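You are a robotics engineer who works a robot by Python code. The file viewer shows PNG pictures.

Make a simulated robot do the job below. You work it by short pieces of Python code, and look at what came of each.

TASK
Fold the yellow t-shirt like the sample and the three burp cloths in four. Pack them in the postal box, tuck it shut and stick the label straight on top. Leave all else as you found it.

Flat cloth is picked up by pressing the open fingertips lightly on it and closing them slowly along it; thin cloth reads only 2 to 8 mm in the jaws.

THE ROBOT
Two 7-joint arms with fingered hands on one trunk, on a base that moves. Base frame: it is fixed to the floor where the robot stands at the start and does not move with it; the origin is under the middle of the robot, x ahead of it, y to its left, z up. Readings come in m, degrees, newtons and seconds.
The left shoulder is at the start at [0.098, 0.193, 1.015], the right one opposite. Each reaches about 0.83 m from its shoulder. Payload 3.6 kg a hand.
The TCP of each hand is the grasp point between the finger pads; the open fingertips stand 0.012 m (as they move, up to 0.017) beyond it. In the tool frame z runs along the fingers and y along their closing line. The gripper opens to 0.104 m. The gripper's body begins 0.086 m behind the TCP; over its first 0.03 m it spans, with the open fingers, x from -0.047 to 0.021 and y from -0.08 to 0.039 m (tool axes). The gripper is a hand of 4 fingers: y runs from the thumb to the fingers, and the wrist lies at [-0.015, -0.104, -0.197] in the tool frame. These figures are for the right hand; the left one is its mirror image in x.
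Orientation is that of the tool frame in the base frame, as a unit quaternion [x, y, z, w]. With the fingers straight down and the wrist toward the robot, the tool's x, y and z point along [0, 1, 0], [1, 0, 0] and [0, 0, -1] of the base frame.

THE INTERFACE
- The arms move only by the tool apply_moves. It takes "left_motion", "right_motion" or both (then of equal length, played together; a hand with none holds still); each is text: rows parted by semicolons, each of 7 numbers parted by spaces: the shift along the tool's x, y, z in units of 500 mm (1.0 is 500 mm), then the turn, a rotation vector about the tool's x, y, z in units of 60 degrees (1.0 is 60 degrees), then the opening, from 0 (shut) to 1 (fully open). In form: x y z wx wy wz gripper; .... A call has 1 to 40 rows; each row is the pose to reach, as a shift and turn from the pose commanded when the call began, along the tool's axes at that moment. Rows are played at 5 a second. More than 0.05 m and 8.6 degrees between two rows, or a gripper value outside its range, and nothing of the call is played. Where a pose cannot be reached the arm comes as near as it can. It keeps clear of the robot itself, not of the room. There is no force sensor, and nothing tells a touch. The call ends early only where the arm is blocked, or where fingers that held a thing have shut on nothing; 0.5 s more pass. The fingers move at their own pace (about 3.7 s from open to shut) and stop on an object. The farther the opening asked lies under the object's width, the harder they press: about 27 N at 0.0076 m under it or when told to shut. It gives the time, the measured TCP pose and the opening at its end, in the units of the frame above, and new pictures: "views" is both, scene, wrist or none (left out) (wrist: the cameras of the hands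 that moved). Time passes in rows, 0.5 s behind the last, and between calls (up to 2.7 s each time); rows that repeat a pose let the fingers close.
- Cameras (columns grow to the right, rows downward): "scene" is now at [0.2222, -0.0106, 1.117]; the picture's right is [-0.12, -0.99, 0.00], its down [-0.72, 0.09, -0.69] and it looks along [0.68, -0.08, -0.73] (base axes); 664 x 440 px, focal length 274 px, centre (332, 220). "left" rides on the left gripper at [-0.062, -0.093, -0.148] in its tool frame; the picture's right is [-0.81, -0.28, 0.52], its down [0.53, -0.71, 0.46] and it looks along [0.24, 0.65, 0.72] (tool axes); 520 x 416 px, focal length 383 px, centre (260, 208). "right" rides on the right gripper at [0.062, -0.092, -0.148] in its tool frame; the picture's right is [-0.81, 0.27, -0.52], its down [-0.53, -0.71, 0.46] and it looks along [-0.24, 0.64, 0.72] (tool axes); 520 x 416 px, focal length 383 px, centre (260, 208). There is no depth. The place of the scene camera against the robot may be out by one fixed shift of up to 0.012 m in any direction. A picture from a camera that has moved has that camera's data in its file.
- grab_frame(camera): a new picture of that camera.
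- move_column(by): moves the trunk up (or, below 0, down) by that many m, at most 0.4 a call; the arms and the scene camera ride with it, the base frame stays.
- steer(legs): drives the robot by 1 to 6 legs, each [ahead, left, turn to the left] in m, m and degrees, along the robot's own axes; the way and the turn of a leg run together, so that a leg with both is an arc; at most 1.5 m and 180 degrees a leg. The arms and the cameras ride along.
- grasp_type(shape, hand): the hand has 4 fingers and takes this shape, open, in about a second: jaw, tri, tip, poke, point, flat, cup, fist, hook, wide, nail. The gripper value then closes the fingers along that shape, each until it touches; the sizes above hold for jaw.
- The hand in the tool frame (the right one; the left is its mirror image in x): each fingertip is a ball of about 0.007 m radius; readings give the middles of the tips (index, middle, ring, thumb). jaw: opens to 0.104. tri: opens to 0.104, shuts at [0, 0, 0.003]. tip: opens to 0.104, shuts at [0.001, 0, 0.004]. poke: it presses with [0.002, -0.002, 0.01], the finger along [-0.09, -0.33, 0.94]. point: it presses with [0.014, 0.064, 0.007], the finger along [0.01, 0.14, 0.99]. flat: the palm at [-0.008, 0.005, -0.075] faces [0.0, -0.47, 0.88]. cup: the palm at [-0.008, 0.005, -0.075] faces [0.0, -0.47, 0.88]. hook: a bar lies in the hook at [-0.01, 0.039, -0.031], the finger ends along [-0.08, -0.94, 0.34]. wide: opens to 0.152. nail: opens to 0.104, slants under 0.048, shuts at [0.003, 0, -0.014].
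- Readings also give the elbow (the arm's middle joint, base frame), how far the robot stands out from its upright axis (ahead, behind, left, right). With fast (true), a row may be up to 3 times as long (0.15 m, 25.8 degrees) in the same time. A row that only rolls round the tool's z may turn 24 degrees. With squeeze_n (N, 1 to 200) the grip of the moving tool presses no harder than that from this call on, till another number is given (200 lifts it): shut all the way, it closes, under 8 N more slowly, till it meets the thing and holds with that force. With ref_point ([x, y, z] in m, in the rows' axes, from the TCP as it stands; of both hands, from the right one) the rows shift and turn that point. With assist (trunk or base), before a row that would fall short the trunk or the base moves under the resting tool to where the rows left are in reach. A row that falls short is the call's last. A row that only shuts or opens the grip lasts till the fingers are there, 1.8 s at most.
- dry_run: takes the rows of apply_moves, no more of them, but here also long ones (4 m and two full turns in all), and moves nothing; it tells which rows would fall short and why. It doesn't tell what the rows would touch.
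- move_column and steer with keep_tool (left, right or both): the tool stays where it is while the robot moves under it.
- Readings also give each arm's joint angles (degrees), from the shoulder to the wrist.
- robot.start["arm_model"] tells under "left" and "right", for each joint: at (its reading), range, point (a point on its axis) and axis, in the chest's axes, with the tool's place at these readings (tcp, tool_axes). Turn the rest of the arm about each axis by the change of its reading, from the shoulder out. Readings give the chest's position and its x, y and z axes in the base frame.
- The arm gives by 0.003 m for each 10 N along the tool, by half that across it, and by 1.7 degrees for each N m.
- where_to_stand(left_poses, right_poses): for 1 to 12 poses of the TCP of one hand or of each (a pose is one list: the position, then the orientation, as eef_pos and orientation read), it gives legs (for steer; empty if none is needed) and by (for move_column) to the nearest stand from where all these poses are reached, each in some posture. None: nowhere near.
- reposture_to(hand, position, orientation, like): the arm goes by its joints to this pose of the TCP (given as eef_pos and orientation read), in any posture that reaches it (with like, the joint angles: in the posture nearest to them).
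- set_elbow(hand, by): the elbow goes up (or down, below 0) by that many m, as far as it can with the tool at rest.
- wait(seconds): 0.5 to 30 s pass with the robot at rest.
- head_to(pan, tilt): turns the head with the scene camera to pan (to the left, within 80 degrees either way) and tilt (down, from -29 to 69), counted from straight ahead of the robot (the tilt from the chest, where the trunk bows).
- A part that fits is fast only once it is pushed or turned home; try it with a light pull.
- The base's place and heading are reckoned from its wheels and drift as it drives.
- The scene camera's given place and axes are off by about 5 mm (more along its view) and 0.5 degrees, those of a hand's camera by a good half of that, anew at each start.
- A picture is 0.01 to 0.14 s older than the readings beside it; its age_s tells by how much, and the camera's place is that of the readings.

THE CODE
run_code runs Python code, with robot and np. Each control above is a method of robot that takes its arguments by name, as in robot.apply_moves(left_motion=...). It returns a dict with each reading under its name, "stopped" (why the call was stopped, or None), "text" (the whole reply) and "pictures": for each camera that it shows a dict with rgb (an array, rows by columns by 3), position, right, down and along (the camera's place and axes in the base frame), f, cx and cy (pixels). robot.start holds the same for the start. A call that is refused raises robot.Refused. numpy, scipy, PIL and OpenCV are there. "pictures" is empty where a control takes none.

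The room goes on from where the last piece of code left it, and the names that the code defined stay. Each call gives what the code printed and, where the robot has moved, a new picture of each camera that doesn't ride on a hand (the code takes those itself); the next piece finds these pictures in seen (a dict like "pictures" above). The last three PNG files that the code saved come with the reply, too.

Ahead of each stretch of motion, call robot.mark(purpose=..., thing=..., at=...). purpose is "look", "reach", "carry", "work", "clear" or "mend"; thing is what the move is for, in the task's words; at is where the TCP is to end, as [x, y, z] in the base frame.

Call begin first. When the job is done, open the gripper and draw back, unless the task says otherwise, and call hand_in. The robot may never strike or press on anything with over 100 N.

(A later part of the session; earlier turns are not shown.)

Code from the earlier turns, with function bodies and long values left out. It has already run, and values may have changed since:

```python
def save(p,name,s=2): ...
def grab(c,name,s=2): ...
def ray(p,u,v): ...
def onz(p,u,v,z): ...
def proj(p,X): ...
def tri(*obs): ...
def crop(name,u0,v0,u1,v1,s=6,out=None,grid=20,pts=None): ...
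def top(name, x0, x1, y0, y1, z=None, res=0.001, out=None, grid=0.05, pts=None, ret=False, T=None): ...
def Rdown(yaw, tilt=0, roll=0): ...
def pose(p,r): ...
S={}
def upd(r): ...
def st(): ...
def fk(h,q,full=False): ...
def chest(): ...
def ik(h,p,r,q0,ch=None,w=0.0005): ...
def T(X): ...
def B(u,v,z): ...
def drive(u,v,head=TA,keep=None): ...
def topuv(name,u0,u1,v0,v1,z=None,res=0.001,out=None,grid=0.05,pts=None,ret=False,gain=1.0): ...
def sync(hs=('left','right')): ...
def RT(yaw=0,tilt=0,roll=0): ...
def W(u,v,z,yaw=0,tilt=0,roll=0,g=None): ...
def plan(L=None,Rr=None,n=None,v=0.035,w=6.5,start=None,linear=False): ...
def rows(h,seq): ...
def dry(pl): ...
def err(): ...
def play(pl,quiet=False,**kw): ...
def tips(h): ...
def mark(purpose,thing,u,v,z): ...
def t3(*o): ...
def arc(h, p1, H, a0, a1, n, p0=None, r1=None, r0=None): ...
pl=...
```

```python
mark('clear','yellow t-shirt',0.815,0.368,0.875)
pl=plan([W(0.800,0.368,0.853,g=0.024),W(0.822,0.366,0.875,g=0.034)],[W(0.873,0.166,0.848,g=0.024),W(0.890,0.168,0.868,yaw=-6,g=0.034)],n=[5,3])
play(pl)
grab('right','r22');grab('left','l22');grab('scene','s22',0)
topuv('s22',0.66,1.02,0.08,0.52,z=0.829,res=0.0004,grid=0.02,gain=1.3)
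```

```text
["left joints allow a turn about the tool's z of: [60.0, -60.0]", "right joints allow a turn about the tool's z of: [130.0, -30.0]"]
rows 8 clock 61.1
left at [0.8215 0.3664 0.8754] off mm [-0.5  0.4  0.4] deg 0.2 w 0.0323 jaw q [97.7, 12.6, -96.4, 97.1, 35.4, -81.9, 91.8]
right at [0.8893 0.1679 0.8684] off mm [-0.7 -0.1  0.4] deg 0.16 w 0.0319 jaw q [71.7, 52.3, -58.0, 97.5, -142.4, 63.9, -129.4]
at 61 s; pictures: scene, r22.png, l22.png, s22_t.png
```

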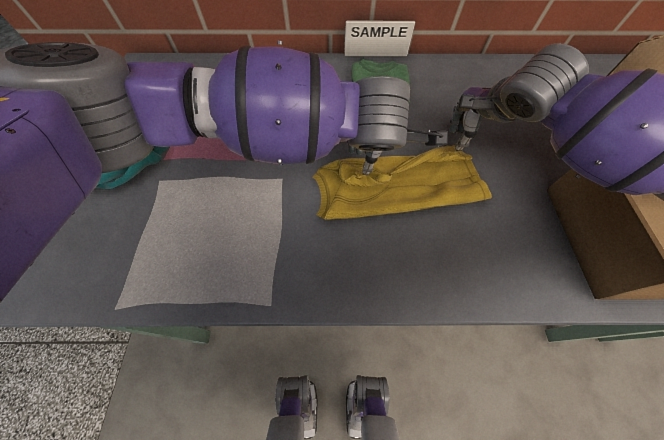

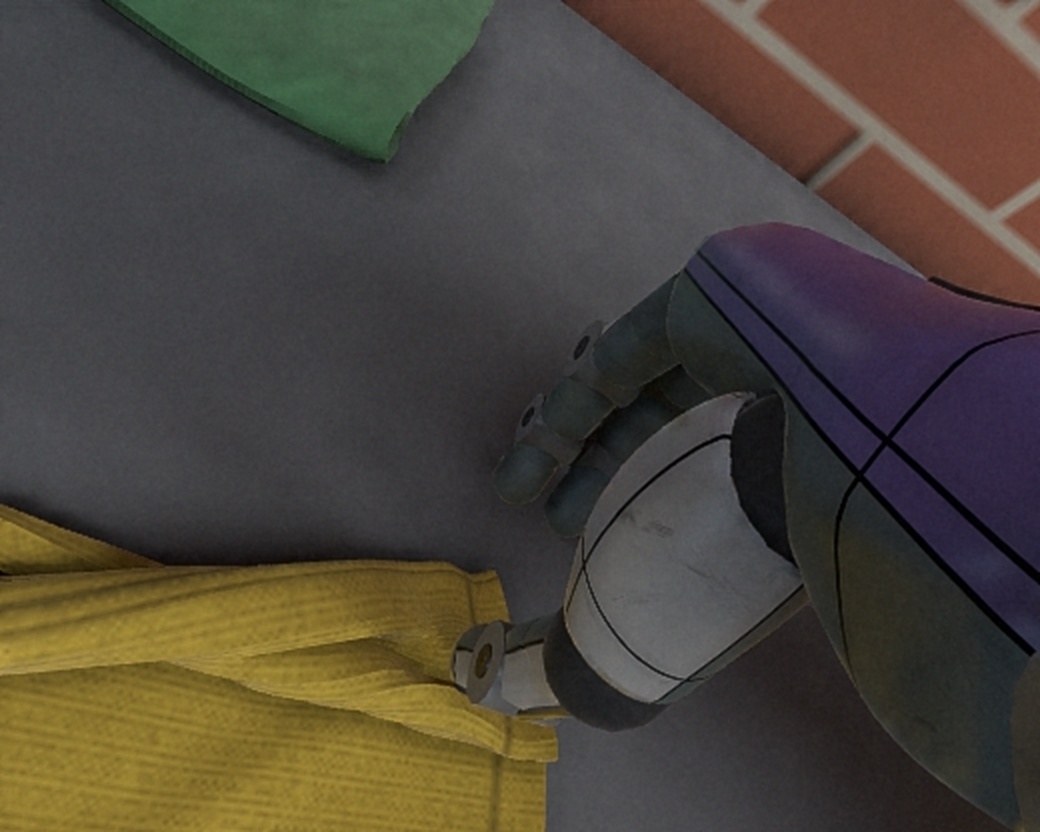

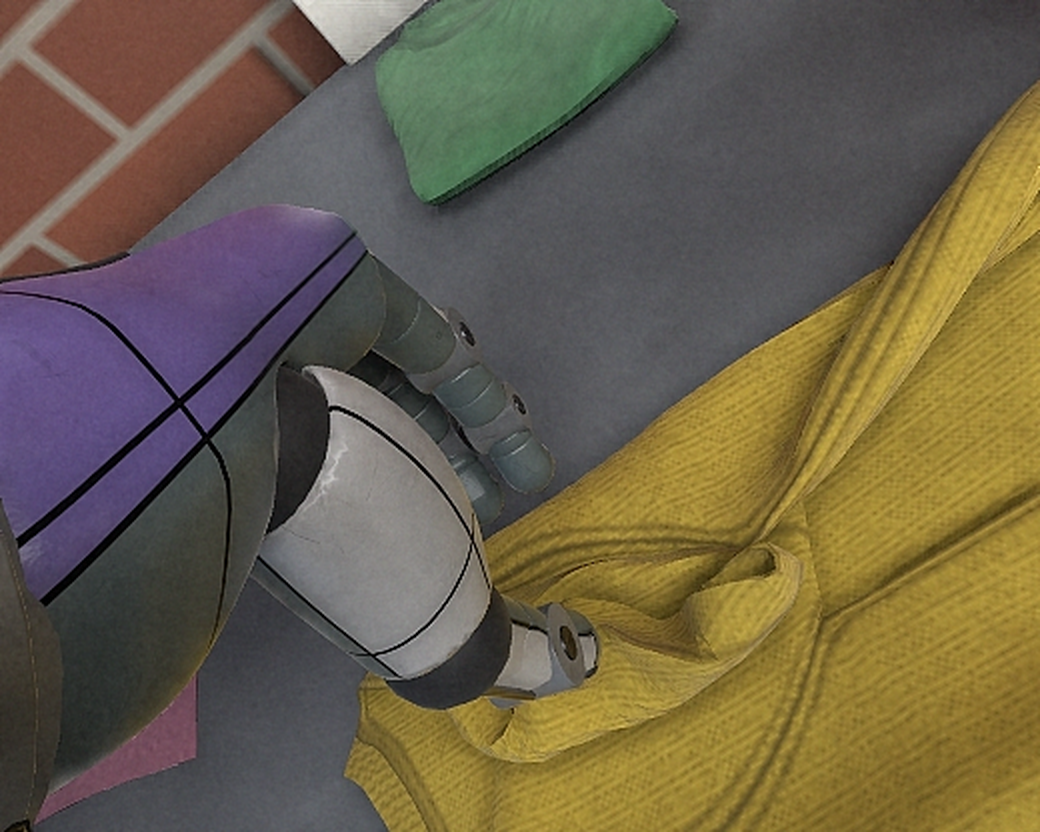

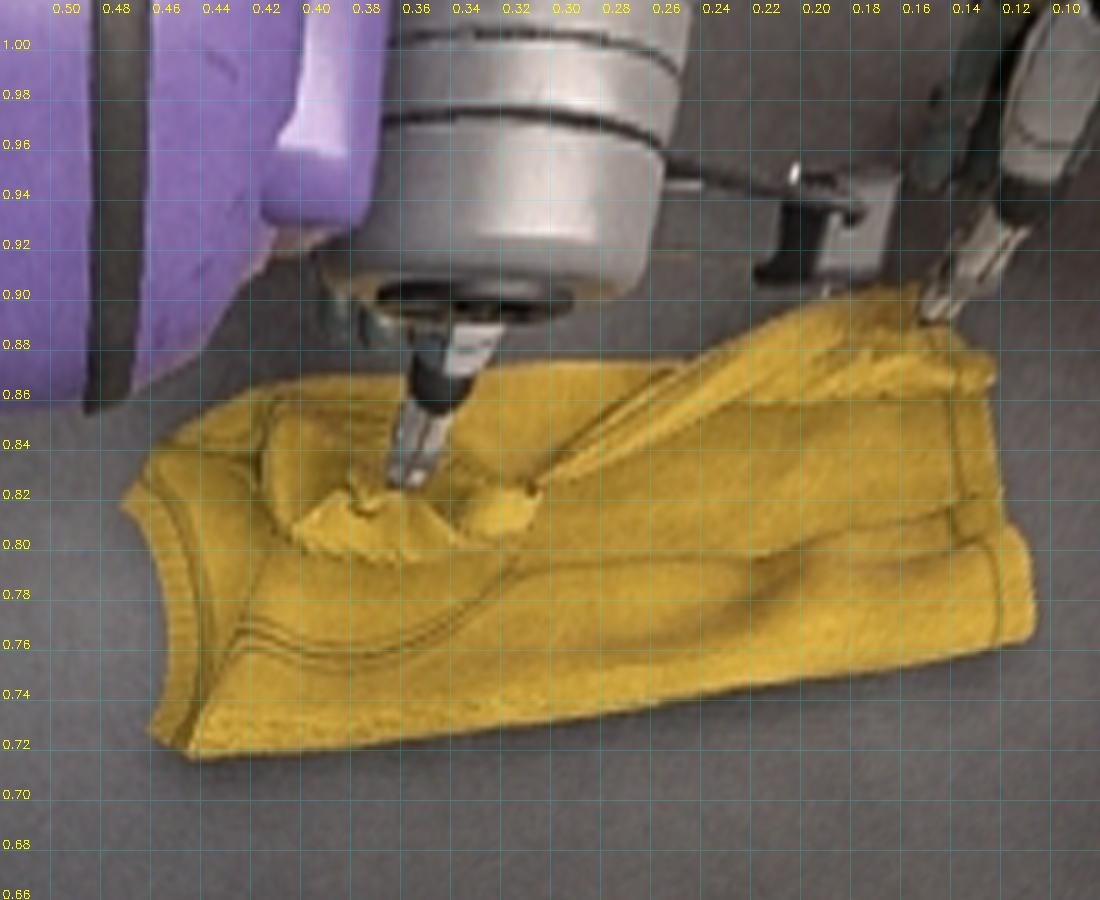

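```python
def uvz(name,u,v,z0,z1):
    # re-project a point read off a top view made at z0 to height z1
    px=proj(name,B(u,v,z0)); return T(onz(name,px[0],px[1],z1))
for z in(0.828,0.835,0.842,0.85,0.858):
    print(z,'hem r',T(onz('r22',200,280.5,z)),T(onz('r22',248.5,285.5,z)),T(onz('r22',82,283,z)),'| s',uvz('s22',0.905,0.165,0.829,z),uvz('s22',0.877,0.245,0.829,z))
for z in(0.835,0.842,0.85,0.858):
    print(z,'cuff l',T(onz('l22',290,283,z)),T(onz('l22',380,271,z)),T(onz('l22',255,380,z)),'| s',uvz('s22',0.823,0.315,0.829,z),uvz('s22',0.797,0.39,0.829,z))
crop('l22',200,230,440,410,5)
crop('s22',310,135,500,225,7)
```

```text
0.828 hem r [0.8969 0.1829 0.828 ] [0.9069 0.1534 0.828 ] [0.8711 0.2373 0.828 ] | s [0.906  0.1645 0.828 ] [0.8779 0.2446 0.828 ]
0.835 hem r [0.8935 0.185  0.835 ] [0.903  0.1566 0.835 ] [0.8685 0.2374 0.835 ] | s [0.8994 0.1684 0.835 ] [0.8718 0.2474 0.835 ]
0.842 hem r [0.89   0.1871 0.842 ] [0.8992 0.1598 0.842 ] [0.866  0.2375 0.842 ] | s [0.8929 0.1724 0.842 ] [0.8657 0.2502 0.842 ]
0.85 hem r [0.8861 0.1895 0.85  ] [0.8948 0.1634 0.85  ] [0.8632 0.2376 0.85  ] | s [0.8854 0.177  0.85  ] [0.8587 0.2534 0.85  ]
0.858 hem r [0.8821 0.1918 0.858 ] [0.8905 0.167  0.858 ] [0.8603 0.2377 0.858 ] | s [0.878  0.1815 0.858 ] [0.8517 0.2566 0.858 ]
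0.835 cuff l [0.8354 0.3674 0.835 ] [0.8149 0.3195 0.835 ] [0.7956 0.4059 0.835 ] | s [0.8185 0.3165 0.835 ] [0.7928 0.3906 0.835 ]
0.842 cuff l [0.8314 0.365  0.842 ] [0.8117 0.3189 0.842 ] [0.7931 0.4021 0.842 ] | s [0.8132 0.3183 0.842 ] [0.7879 0.3912 0.842 ]
0.85 cuff l [0.8269 0.3624 0.85  ] [0.808  0.3183 0.85  ] [0.7903 0.3979 0.85  ] | s [0.8071 0.3202 0.85  ] [0.7823 0.3919 0.85  ]
0.858 cuff l [0.8224 0.3597 0.858 ] [0.8043 0.3177 0.858 ] [0.7874 0.3936 0.858 ] | s [0.801  0.3222 0.858 ] [0.7766 0.3926 0.858 ]
at 61 s; pictures: l22_c.png, s22_c.png
```

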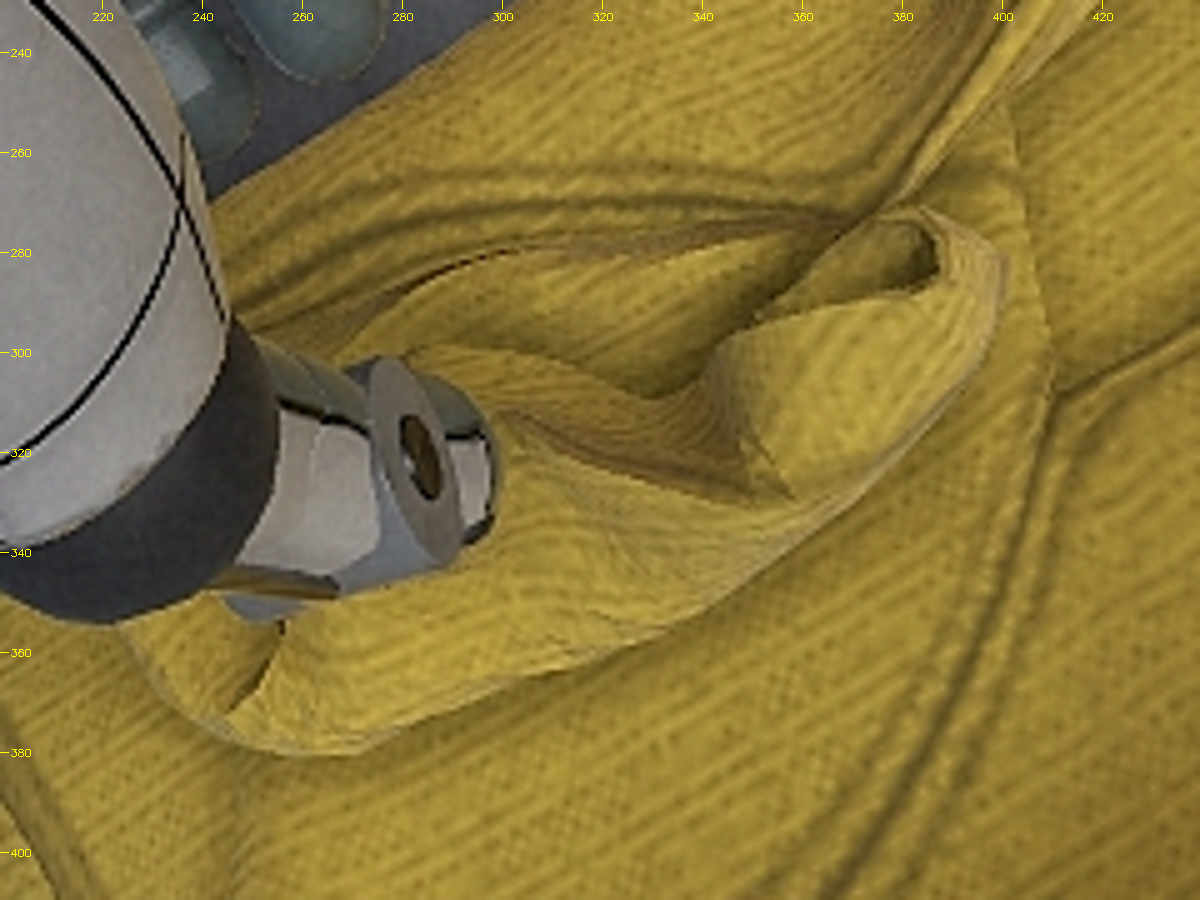

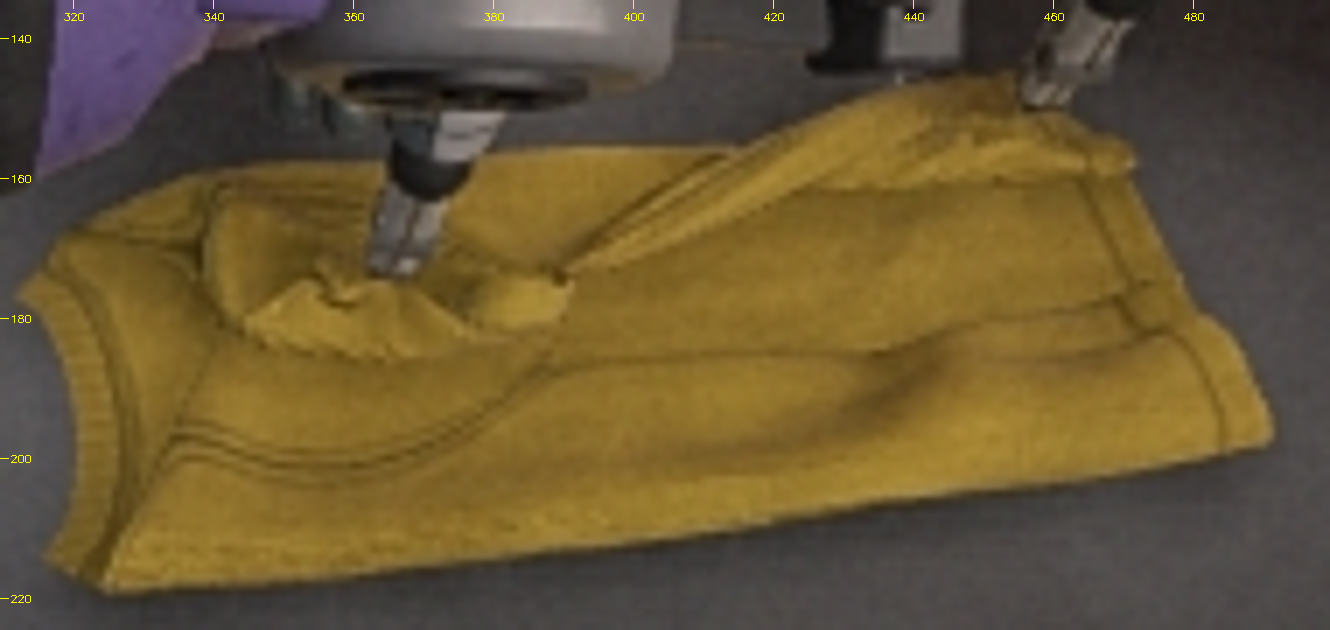

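```python
mark('work','yellow t-shirt',0.712,0.335,0.848)
pl=plan([W(0.828,0.360,0.866,tilt=-8,yaw=5),W(0.826,0.358,0.851,tilt=-11,yaw=8),W(0.775,0.348,0.850,tilt=-11,yaw=8),W(0.716,0.335,0.849,tilt=-11,yaw=8),W(0.712,0.335,0.885,tilt=-6,yaw=5)],
        [W(0.897,0.184,0.866,tilt=-5,yaw=-13),W(0.897,0.188,0.852,tilt=-8,yaw=-17),W(0.850,0.186,0.853,tilt=-9,yaw=-12),W(0.800,0.182,0.850,tilt=-11,yaw=-5),W(0.796,0.182,0.885,tilt=-6,yaw=-5)],n=[2,2,5,6,3])
dry(pl)
play(pl)
grab('right','r23');grab('left','l23');grab('scene','s23',0)
topuv('s23',0.66,1.02,0.08,0.52,z=0.829,res=0.0004,grid=0.02,gain=1.3)
```

```text
left 18 every row is in reach
left fingertips at the last pose, as now bent (base frame): [[0.687, 0.422, 0.879], [0.683, 0.439, 0.879], [0.68, 0.454, 0.883], [0.638, 0.418, 0.885]]
right 18 every row is in reach
right fingertips at the last pose, as now bent (base frame): [[0.789, 0.289, 0.879], [0.789, 0.272, 0.879], [0.791, 0.255, 0.883], [0.74, 0.28, 0.885]]
["left joints allow a turn about the tool's z of: [230.0, -40.0]", "right joints allow a turn about the tool's z of: [310.0, -30.0]"]
rows 18 clock 65.2
left at [0.7112 0.3358 0.8855] off mm [-0.8  0.8  0.5] deg 0.07 w 0.0324 jaw q [95.5, 6.2, -96.1, 109.3, 40.4, -98.7, 107.4]
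right at [0.795  0.1823 0.8855] off mm [-1.   0.3  0.5] deg 0.24 w 0.0321 jaw q [67.6, 62.2, -57.1, 117.4, -137.8, 72.7, -122.1]
at 66 s; pictures: scene, r23.png, l23.png, s23_t.png
```

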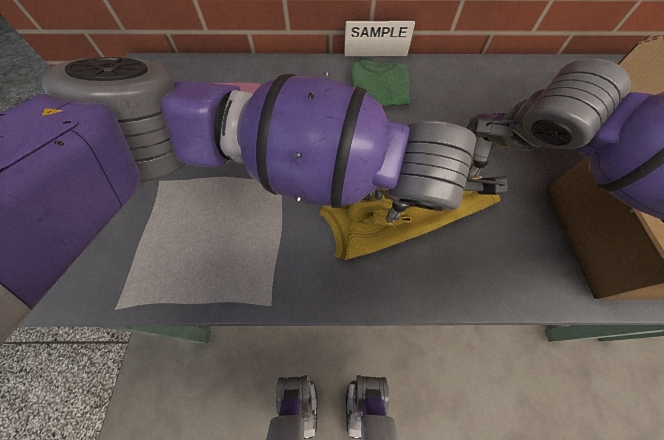

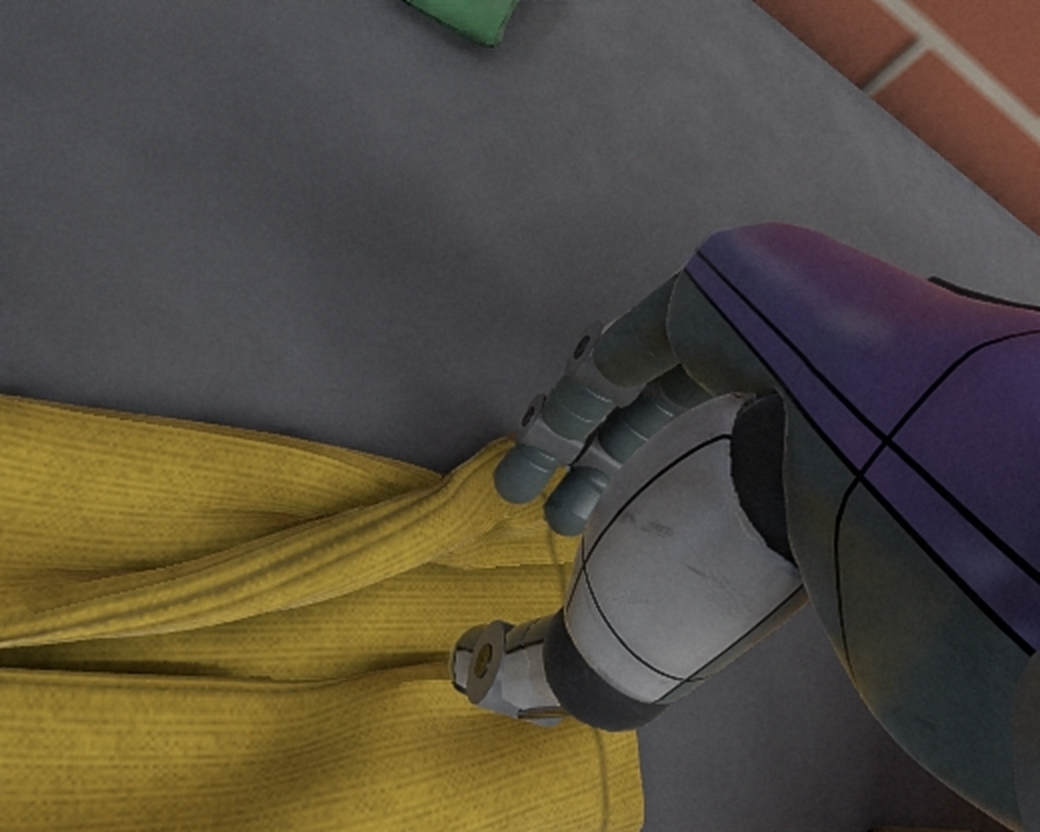

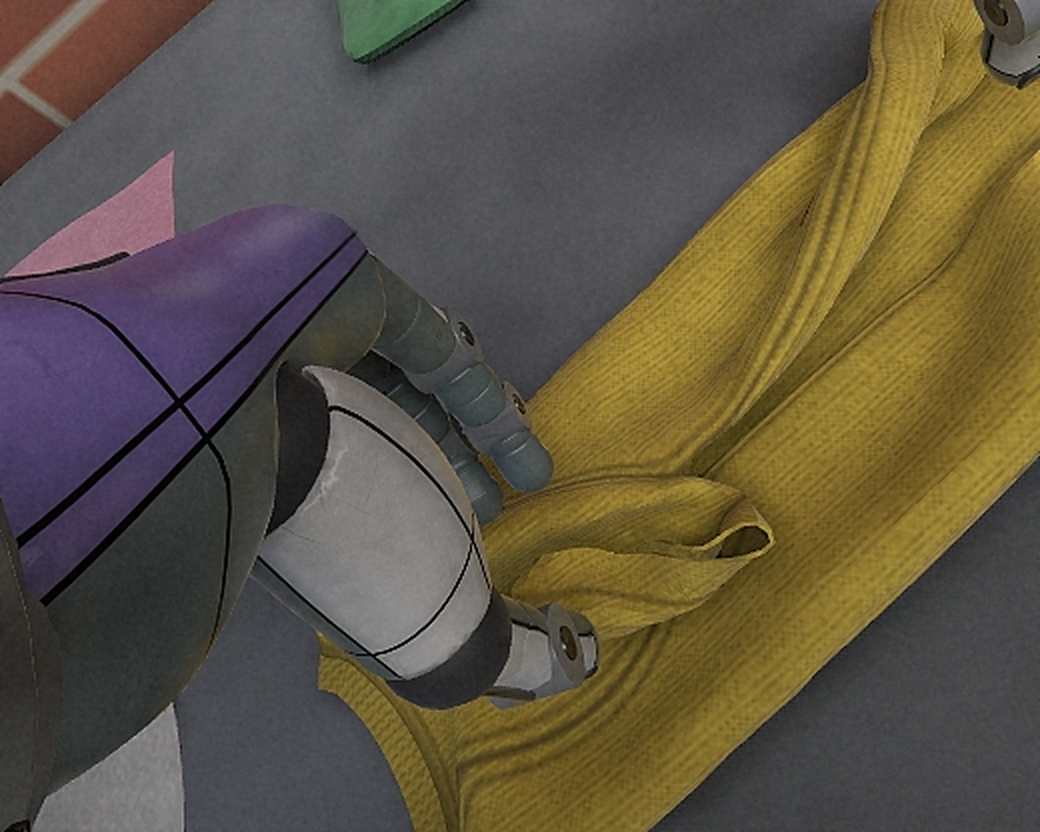

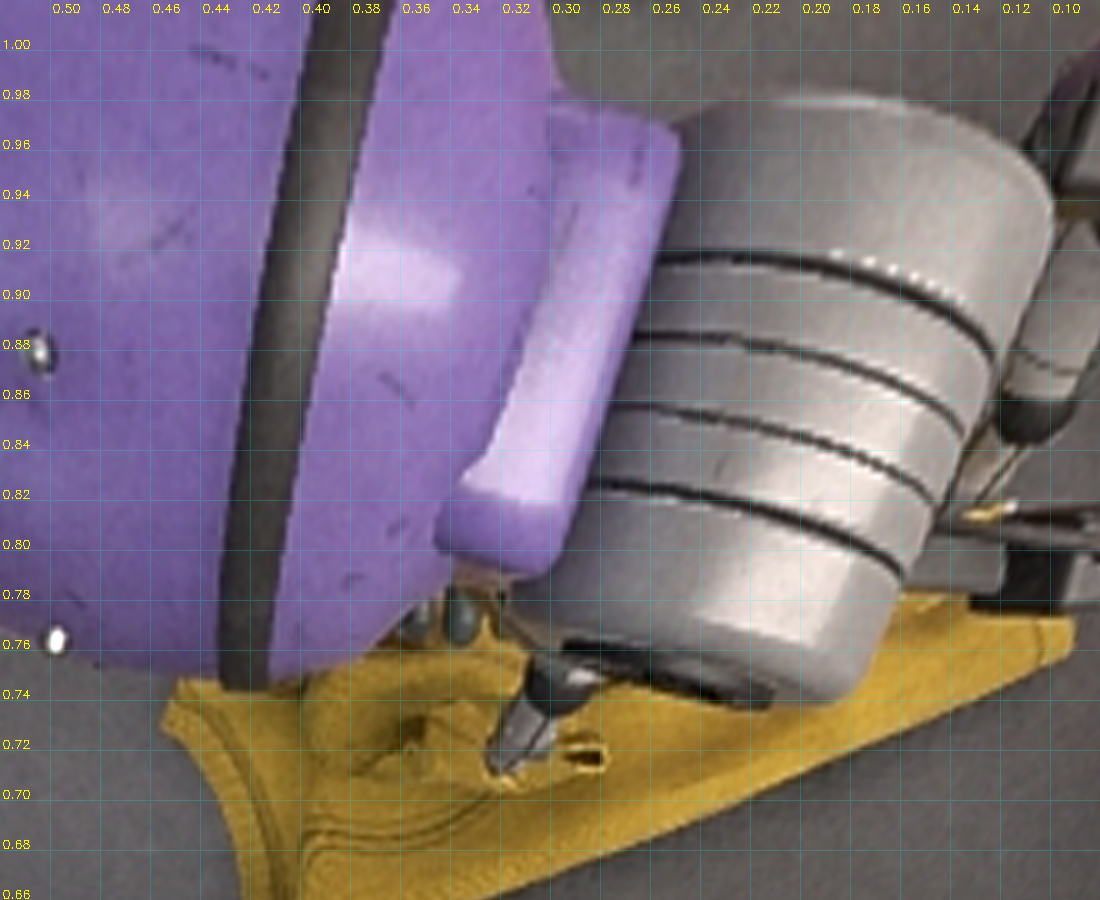

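```python
topuv('l23',0.60,0.92,0.08,0.48,z=0.838,res=0.0004,grid=0.02,gain=1.3)
topuv('r23',0.60,0.92,0.08,0.48,z=0.838,res=0.0004,grid=0.02,gain=1.4)
crop('l23',220,200,420,360,6)
print(t3(('l23',387,271),('s23',410,219.5)))
```

```text
(array([0.7037, 0.2856, 0.8498]), [0.0021, 0.0021])
at 66 s; pictures: l23_t.png, r23_t.png, l23_c.png
```

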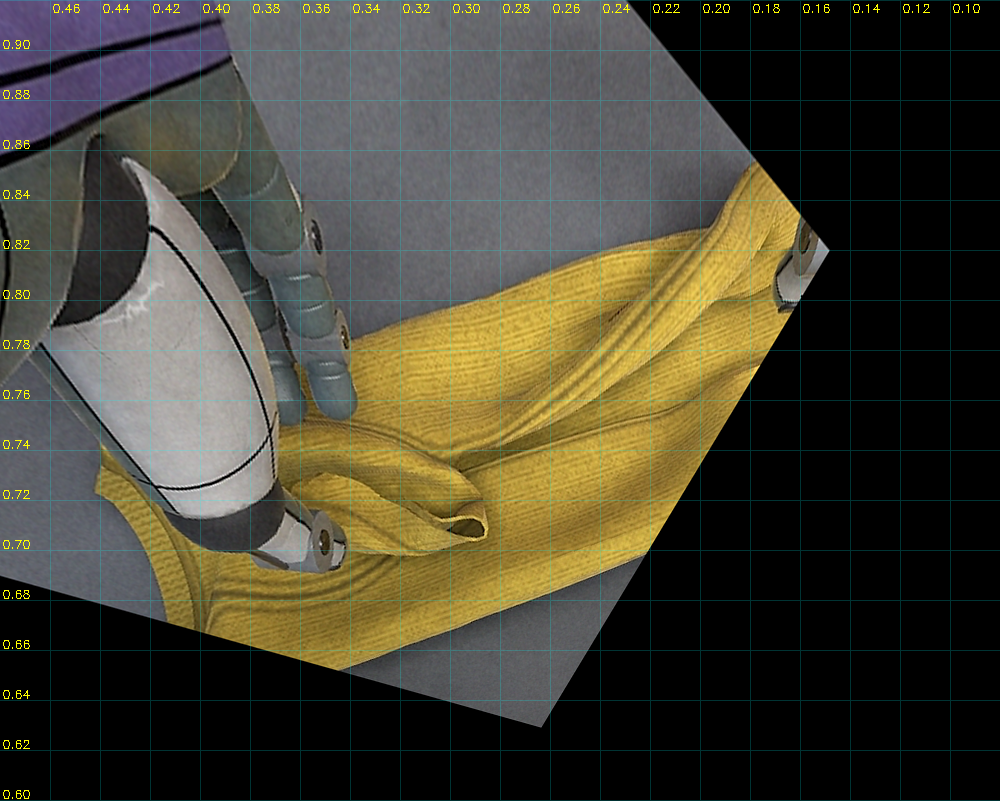

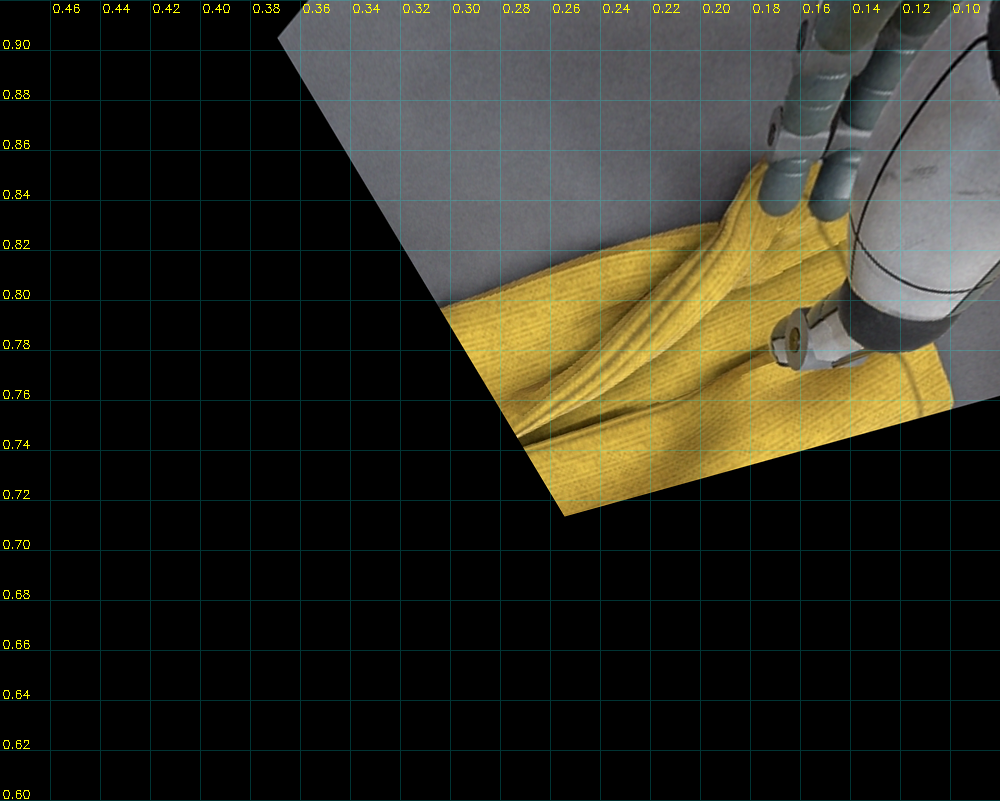

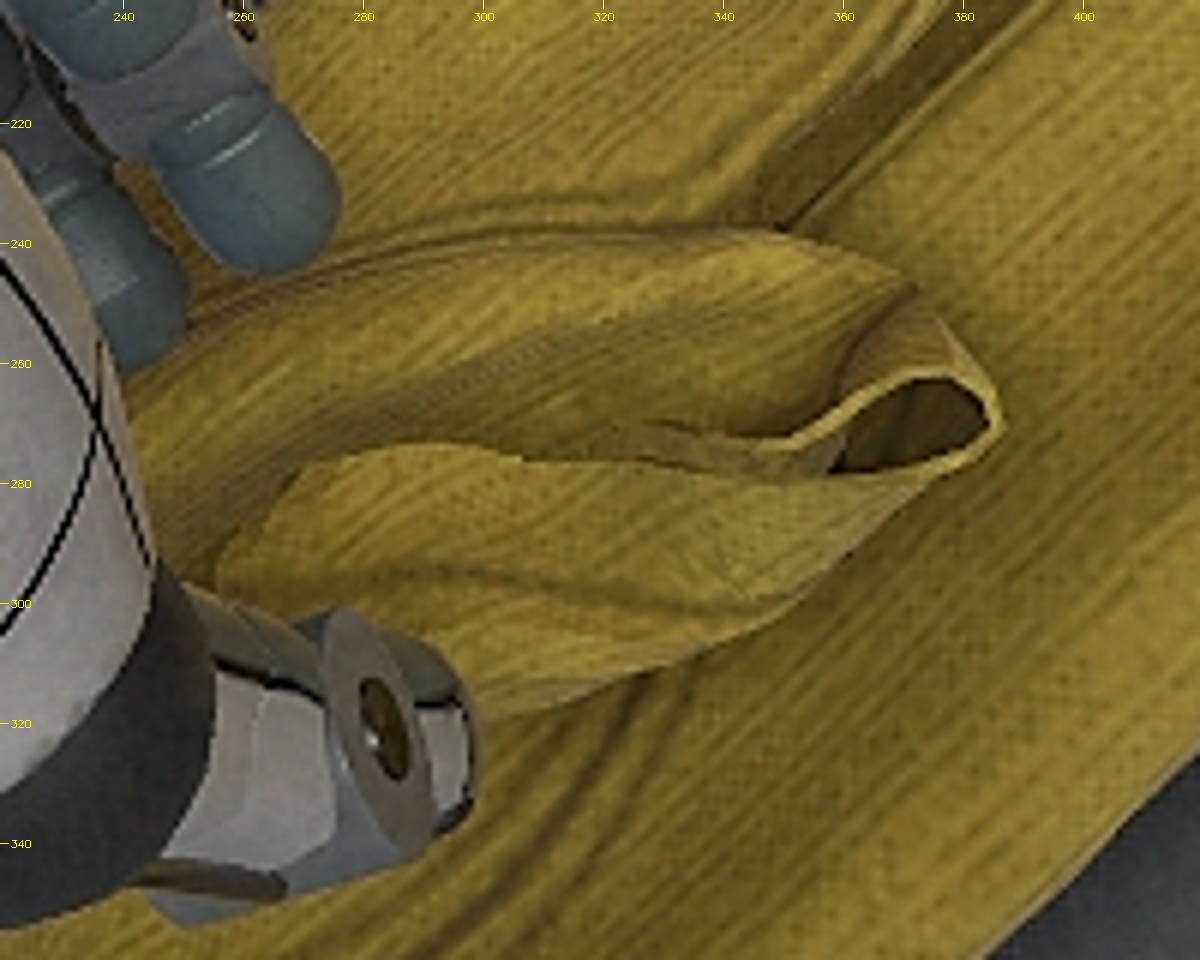

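```python
mark('mend','yellow t-shirt',0.785,0.350,0.885)
pl=plan([W(0.790,0.352,0.885,yaw=8,g=0.006)],[W(0.865,0.185,0.885,yaw=-8,g=0.02)],n=[6])
dry(pl); play(pl)
grab('right','r24');grab('left','l24');grab('scene','s24',0)
topuv('s24',0.60,0.92,0.08,0.48,z=0.838,res=0.0004,grid=0.02,gain=1.3)
```

```text
left 6 every row is in reach
left fingertips at the last pose, as now bent (base frame): [[0.763, 0.45, 0.881], [0.758, 0.466, 0.881], [0.754, 0.482, 0.885], [0.714, 0.444, 0.882]]
right 6 every row is in reach
right fingertips at the last pose, as now bent (base frame): [[0.858, 0.299, 0.882], [0.858, 0.282, 0.882], [0.857, 0.266, 0.886], [0.809, 0.293, 0.883]]
["left joints allow a turn about the tool's z of: [80.0, -30.0]", "right joints allow a turn about the tool's z of: [160.0, -30.0]"]
rows 6 clock 67.3
left at [0.7894 0.3519 0.8858] off mm [-0.6 -0.1  0.8] deg 0.25 w 0.0075 jaw q [97.7, 8.2, -96.5, 100.1, 36.0, -92.5, 102.7]
right at [0.8644 0.1851 0.886 ] off mm [-0.6  0.1  1. ] deg 0.26 w 0.0184 jaw q [71.1, 53.7, -57.4, 105.8, -144.3, 70.6, -122.9]
at 67 s; pictures: scene, r24.png, l24.png, s24_t.png
```

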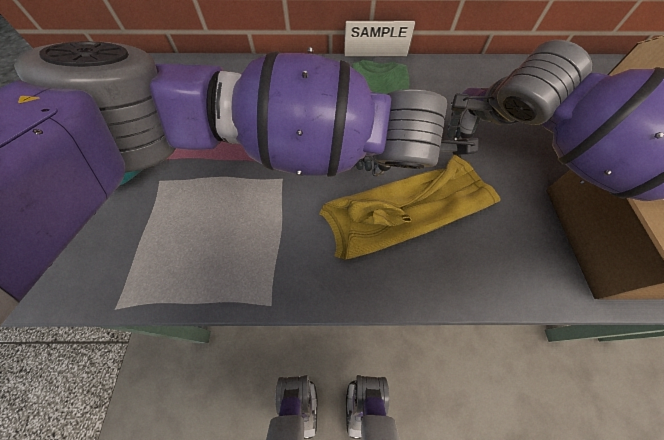

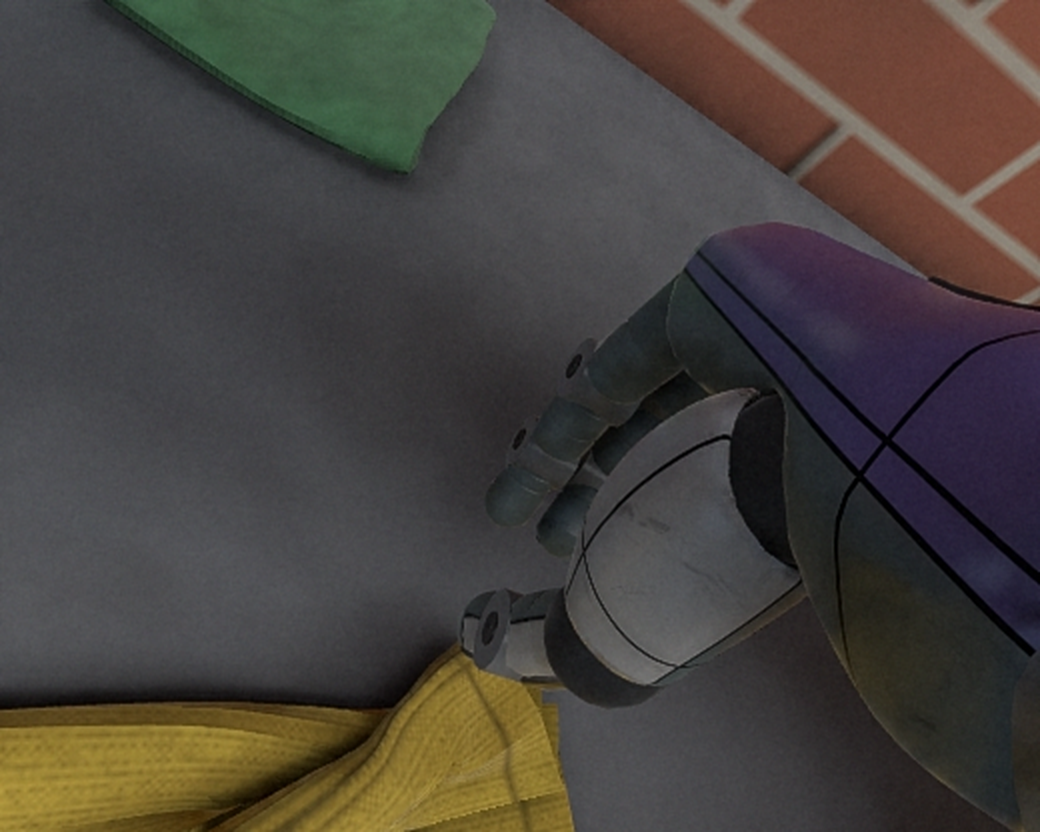

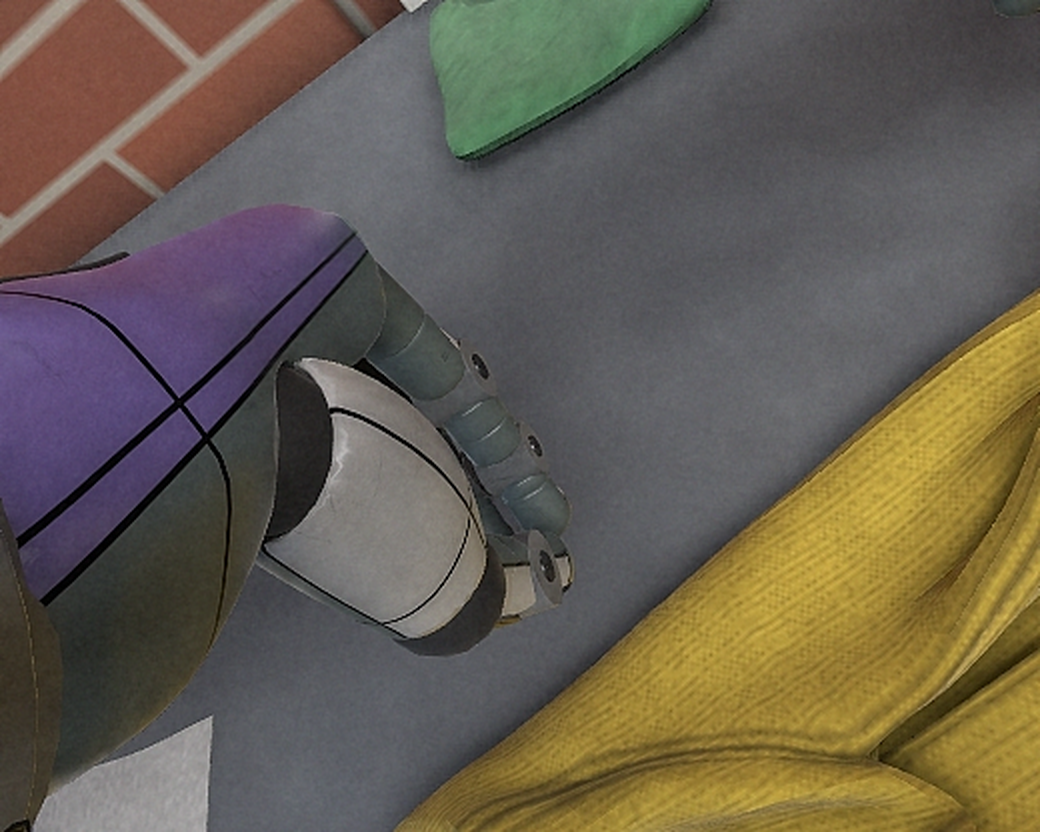

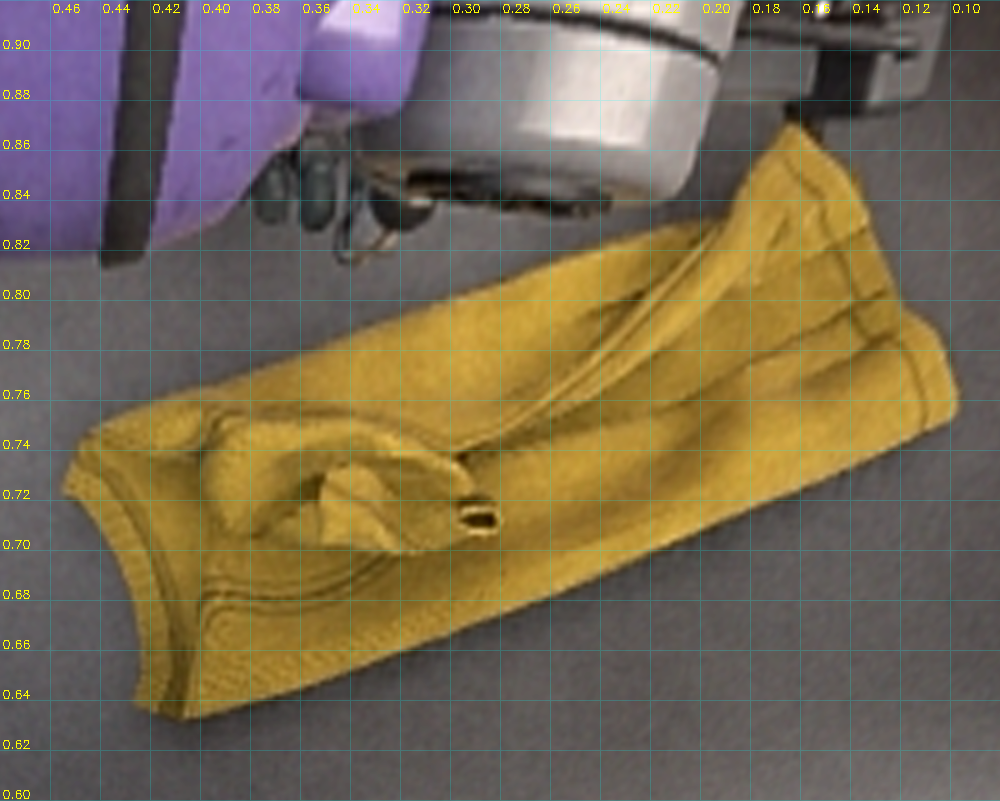

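```python
def anch(u,v,z,yaw,tilt,w,side=1,roll=0):
    # pose that keeps the fingers (side=1) or the thumb (side=-1) at u,v; z as TCP height of an upright hand
    r=RT(yaw,tilt,roll); p=B(u,v,z-0.0035)-r.apply([0,side*(w/2+0.0075),0.0035])
    return (p,r,w/0.104)
mark('mend','yellow t-shirt',0.757,0.343,0.837)
pl=plan([anch(0.768,0.345,0.862,3,-8,0.008),anch(0.768,0.345,0.8365,3,-8,0.008)],None,n=[3,4])
play(pl); grab('left','l25a',1)
pl=plan([anch(0.768,0.345,0.8365,3,-8,0.085)],None,n=[16],linear=True)
play(pl); print(tips('left'))
grab('right','r25',0);grab('left','l25');grab('scene','s25',0)
```

```text
["left joints allow a turn about the tool's z of: [70.0, -50.0]"]
rows 7 clock 69.1
left at [0.757  0.3441 0.8397] off mm [-0.2 -0.3  1.6] deg 0.25 w 0.0081 jaw q [93.6, 8.2, -97.8, 98.1, 39.2, -86.7, 98.7]
right at [0.8643 0.185  0.886 ] off mm [-0.7 -0.   1. ] deg 0.26 w 0.0189 jaw q [71.2, 53.8, -57.4, 106.0, -144.2, 70.7, -122.9]
["left joints allow a turn about the tool's z of: [70.0, -80.0]"]
rows 16 clock 72.8
left at [0.7194 0.3422 0.8448] off mm [ 0.4 -0.3  1.4] deg 0.36 w 0.0874 jaw q [93.0, 7.8, -99.1, 105.2, 38.0, -91.9, 104.3]
right at [0.8642 0.185  0.886 ] off mm [-0.8 -0.   1. ] deg 0.26 w 0.0189 jaw q [71.1, 53.8, -57.4, 106.0, -144.3, 70.7, -122.9]
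[[0.7721 0.339  0.8338]
 [0.7713 0.3561 0.8335]
 [0.7671 0.3731 0.8375]
 [0.6694 0.3396 0.8483]]
at 73 s; pictures: scene, l25a.png, l25.png
```

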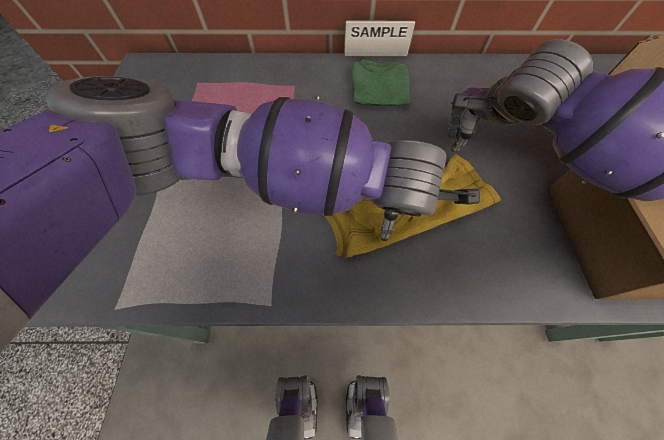

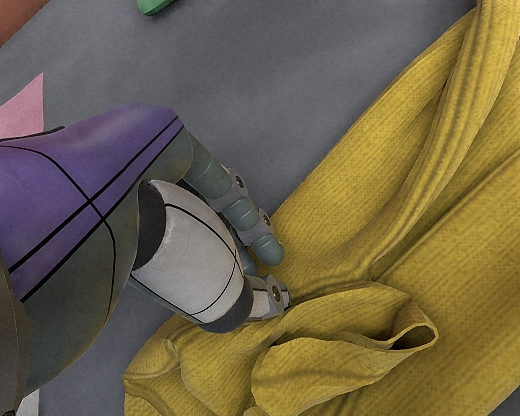

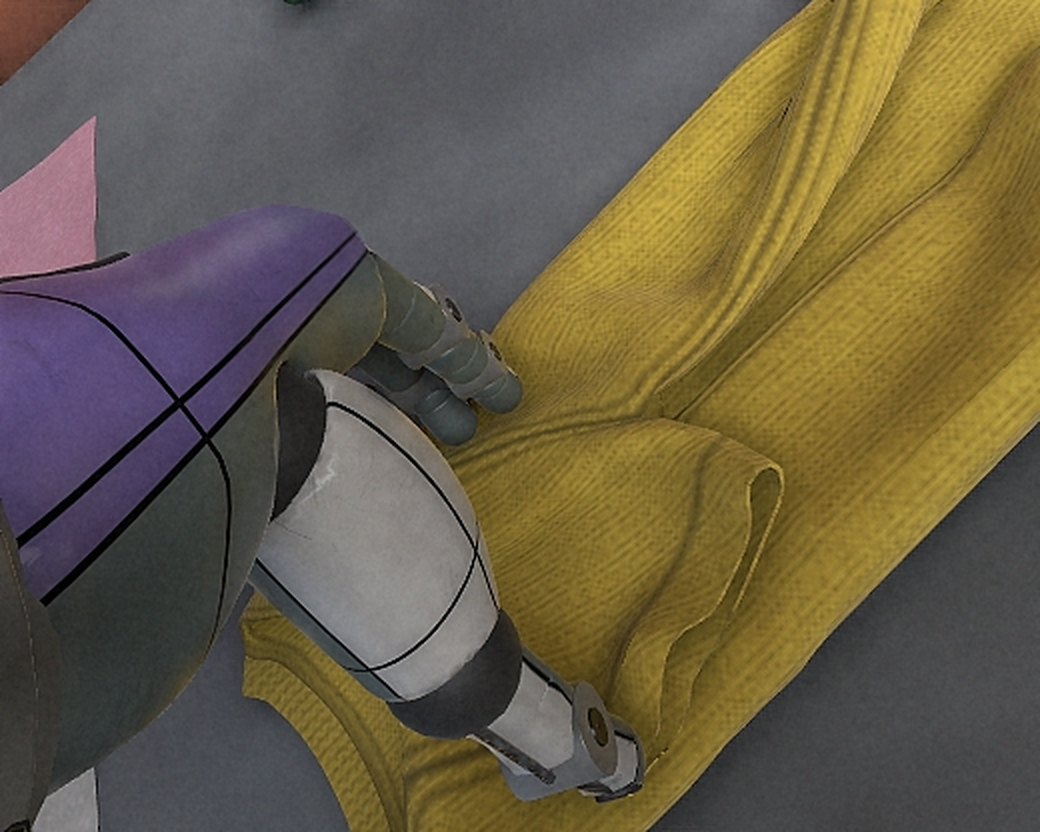

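```python
mark('clear','yellow t-shirt',0.80,0.50,0.93)
pl=plan([W(0.715,0.343,0.875,yaw=2,tilt=-6,g=0.095),W(0.80,0.50,0.93,yaw=-10,g=0.06)],None,n=[2,6])
play(pl)
grab('right','r26',0);grab('left','l26');grab('scene','s26',0)
topuv('s26',0.60,0.92,0.08,0.48,z=0.838,res=0.0004,grid=0.02,gain=1.3)
print(t3(('r24',232,325),('s24',455,154.5)))
crop('s26',420,140,510,215,10,grid=10)
```

```text
["left joints allow a turn about the tool's z of: [220.0, -110.0]"]
rows 8 clock 74.9
left at [0.7994 0.5005 0.9309] off mm [-0.6  0.5  0.9] deg 0.26 w 0.0561 jaw q [105.1, 41.8, -96.4, 121.3, 41.0, -72.7, 78.8]
right at [0.8643 0.1851 0.8857] off mm [-0.7  0.1  0.7] deg 0.26 w 0.0189 jaw q [70.9, 53.7, -57.5, 105.8, -144.4, 70.4, -122.9]
(array([0.8469, 0.1819, 0.8664]), [0.0024, 0.0024])
at 75 s; pictures: scene, l26.png, s26_t.png, s26_c.png
```

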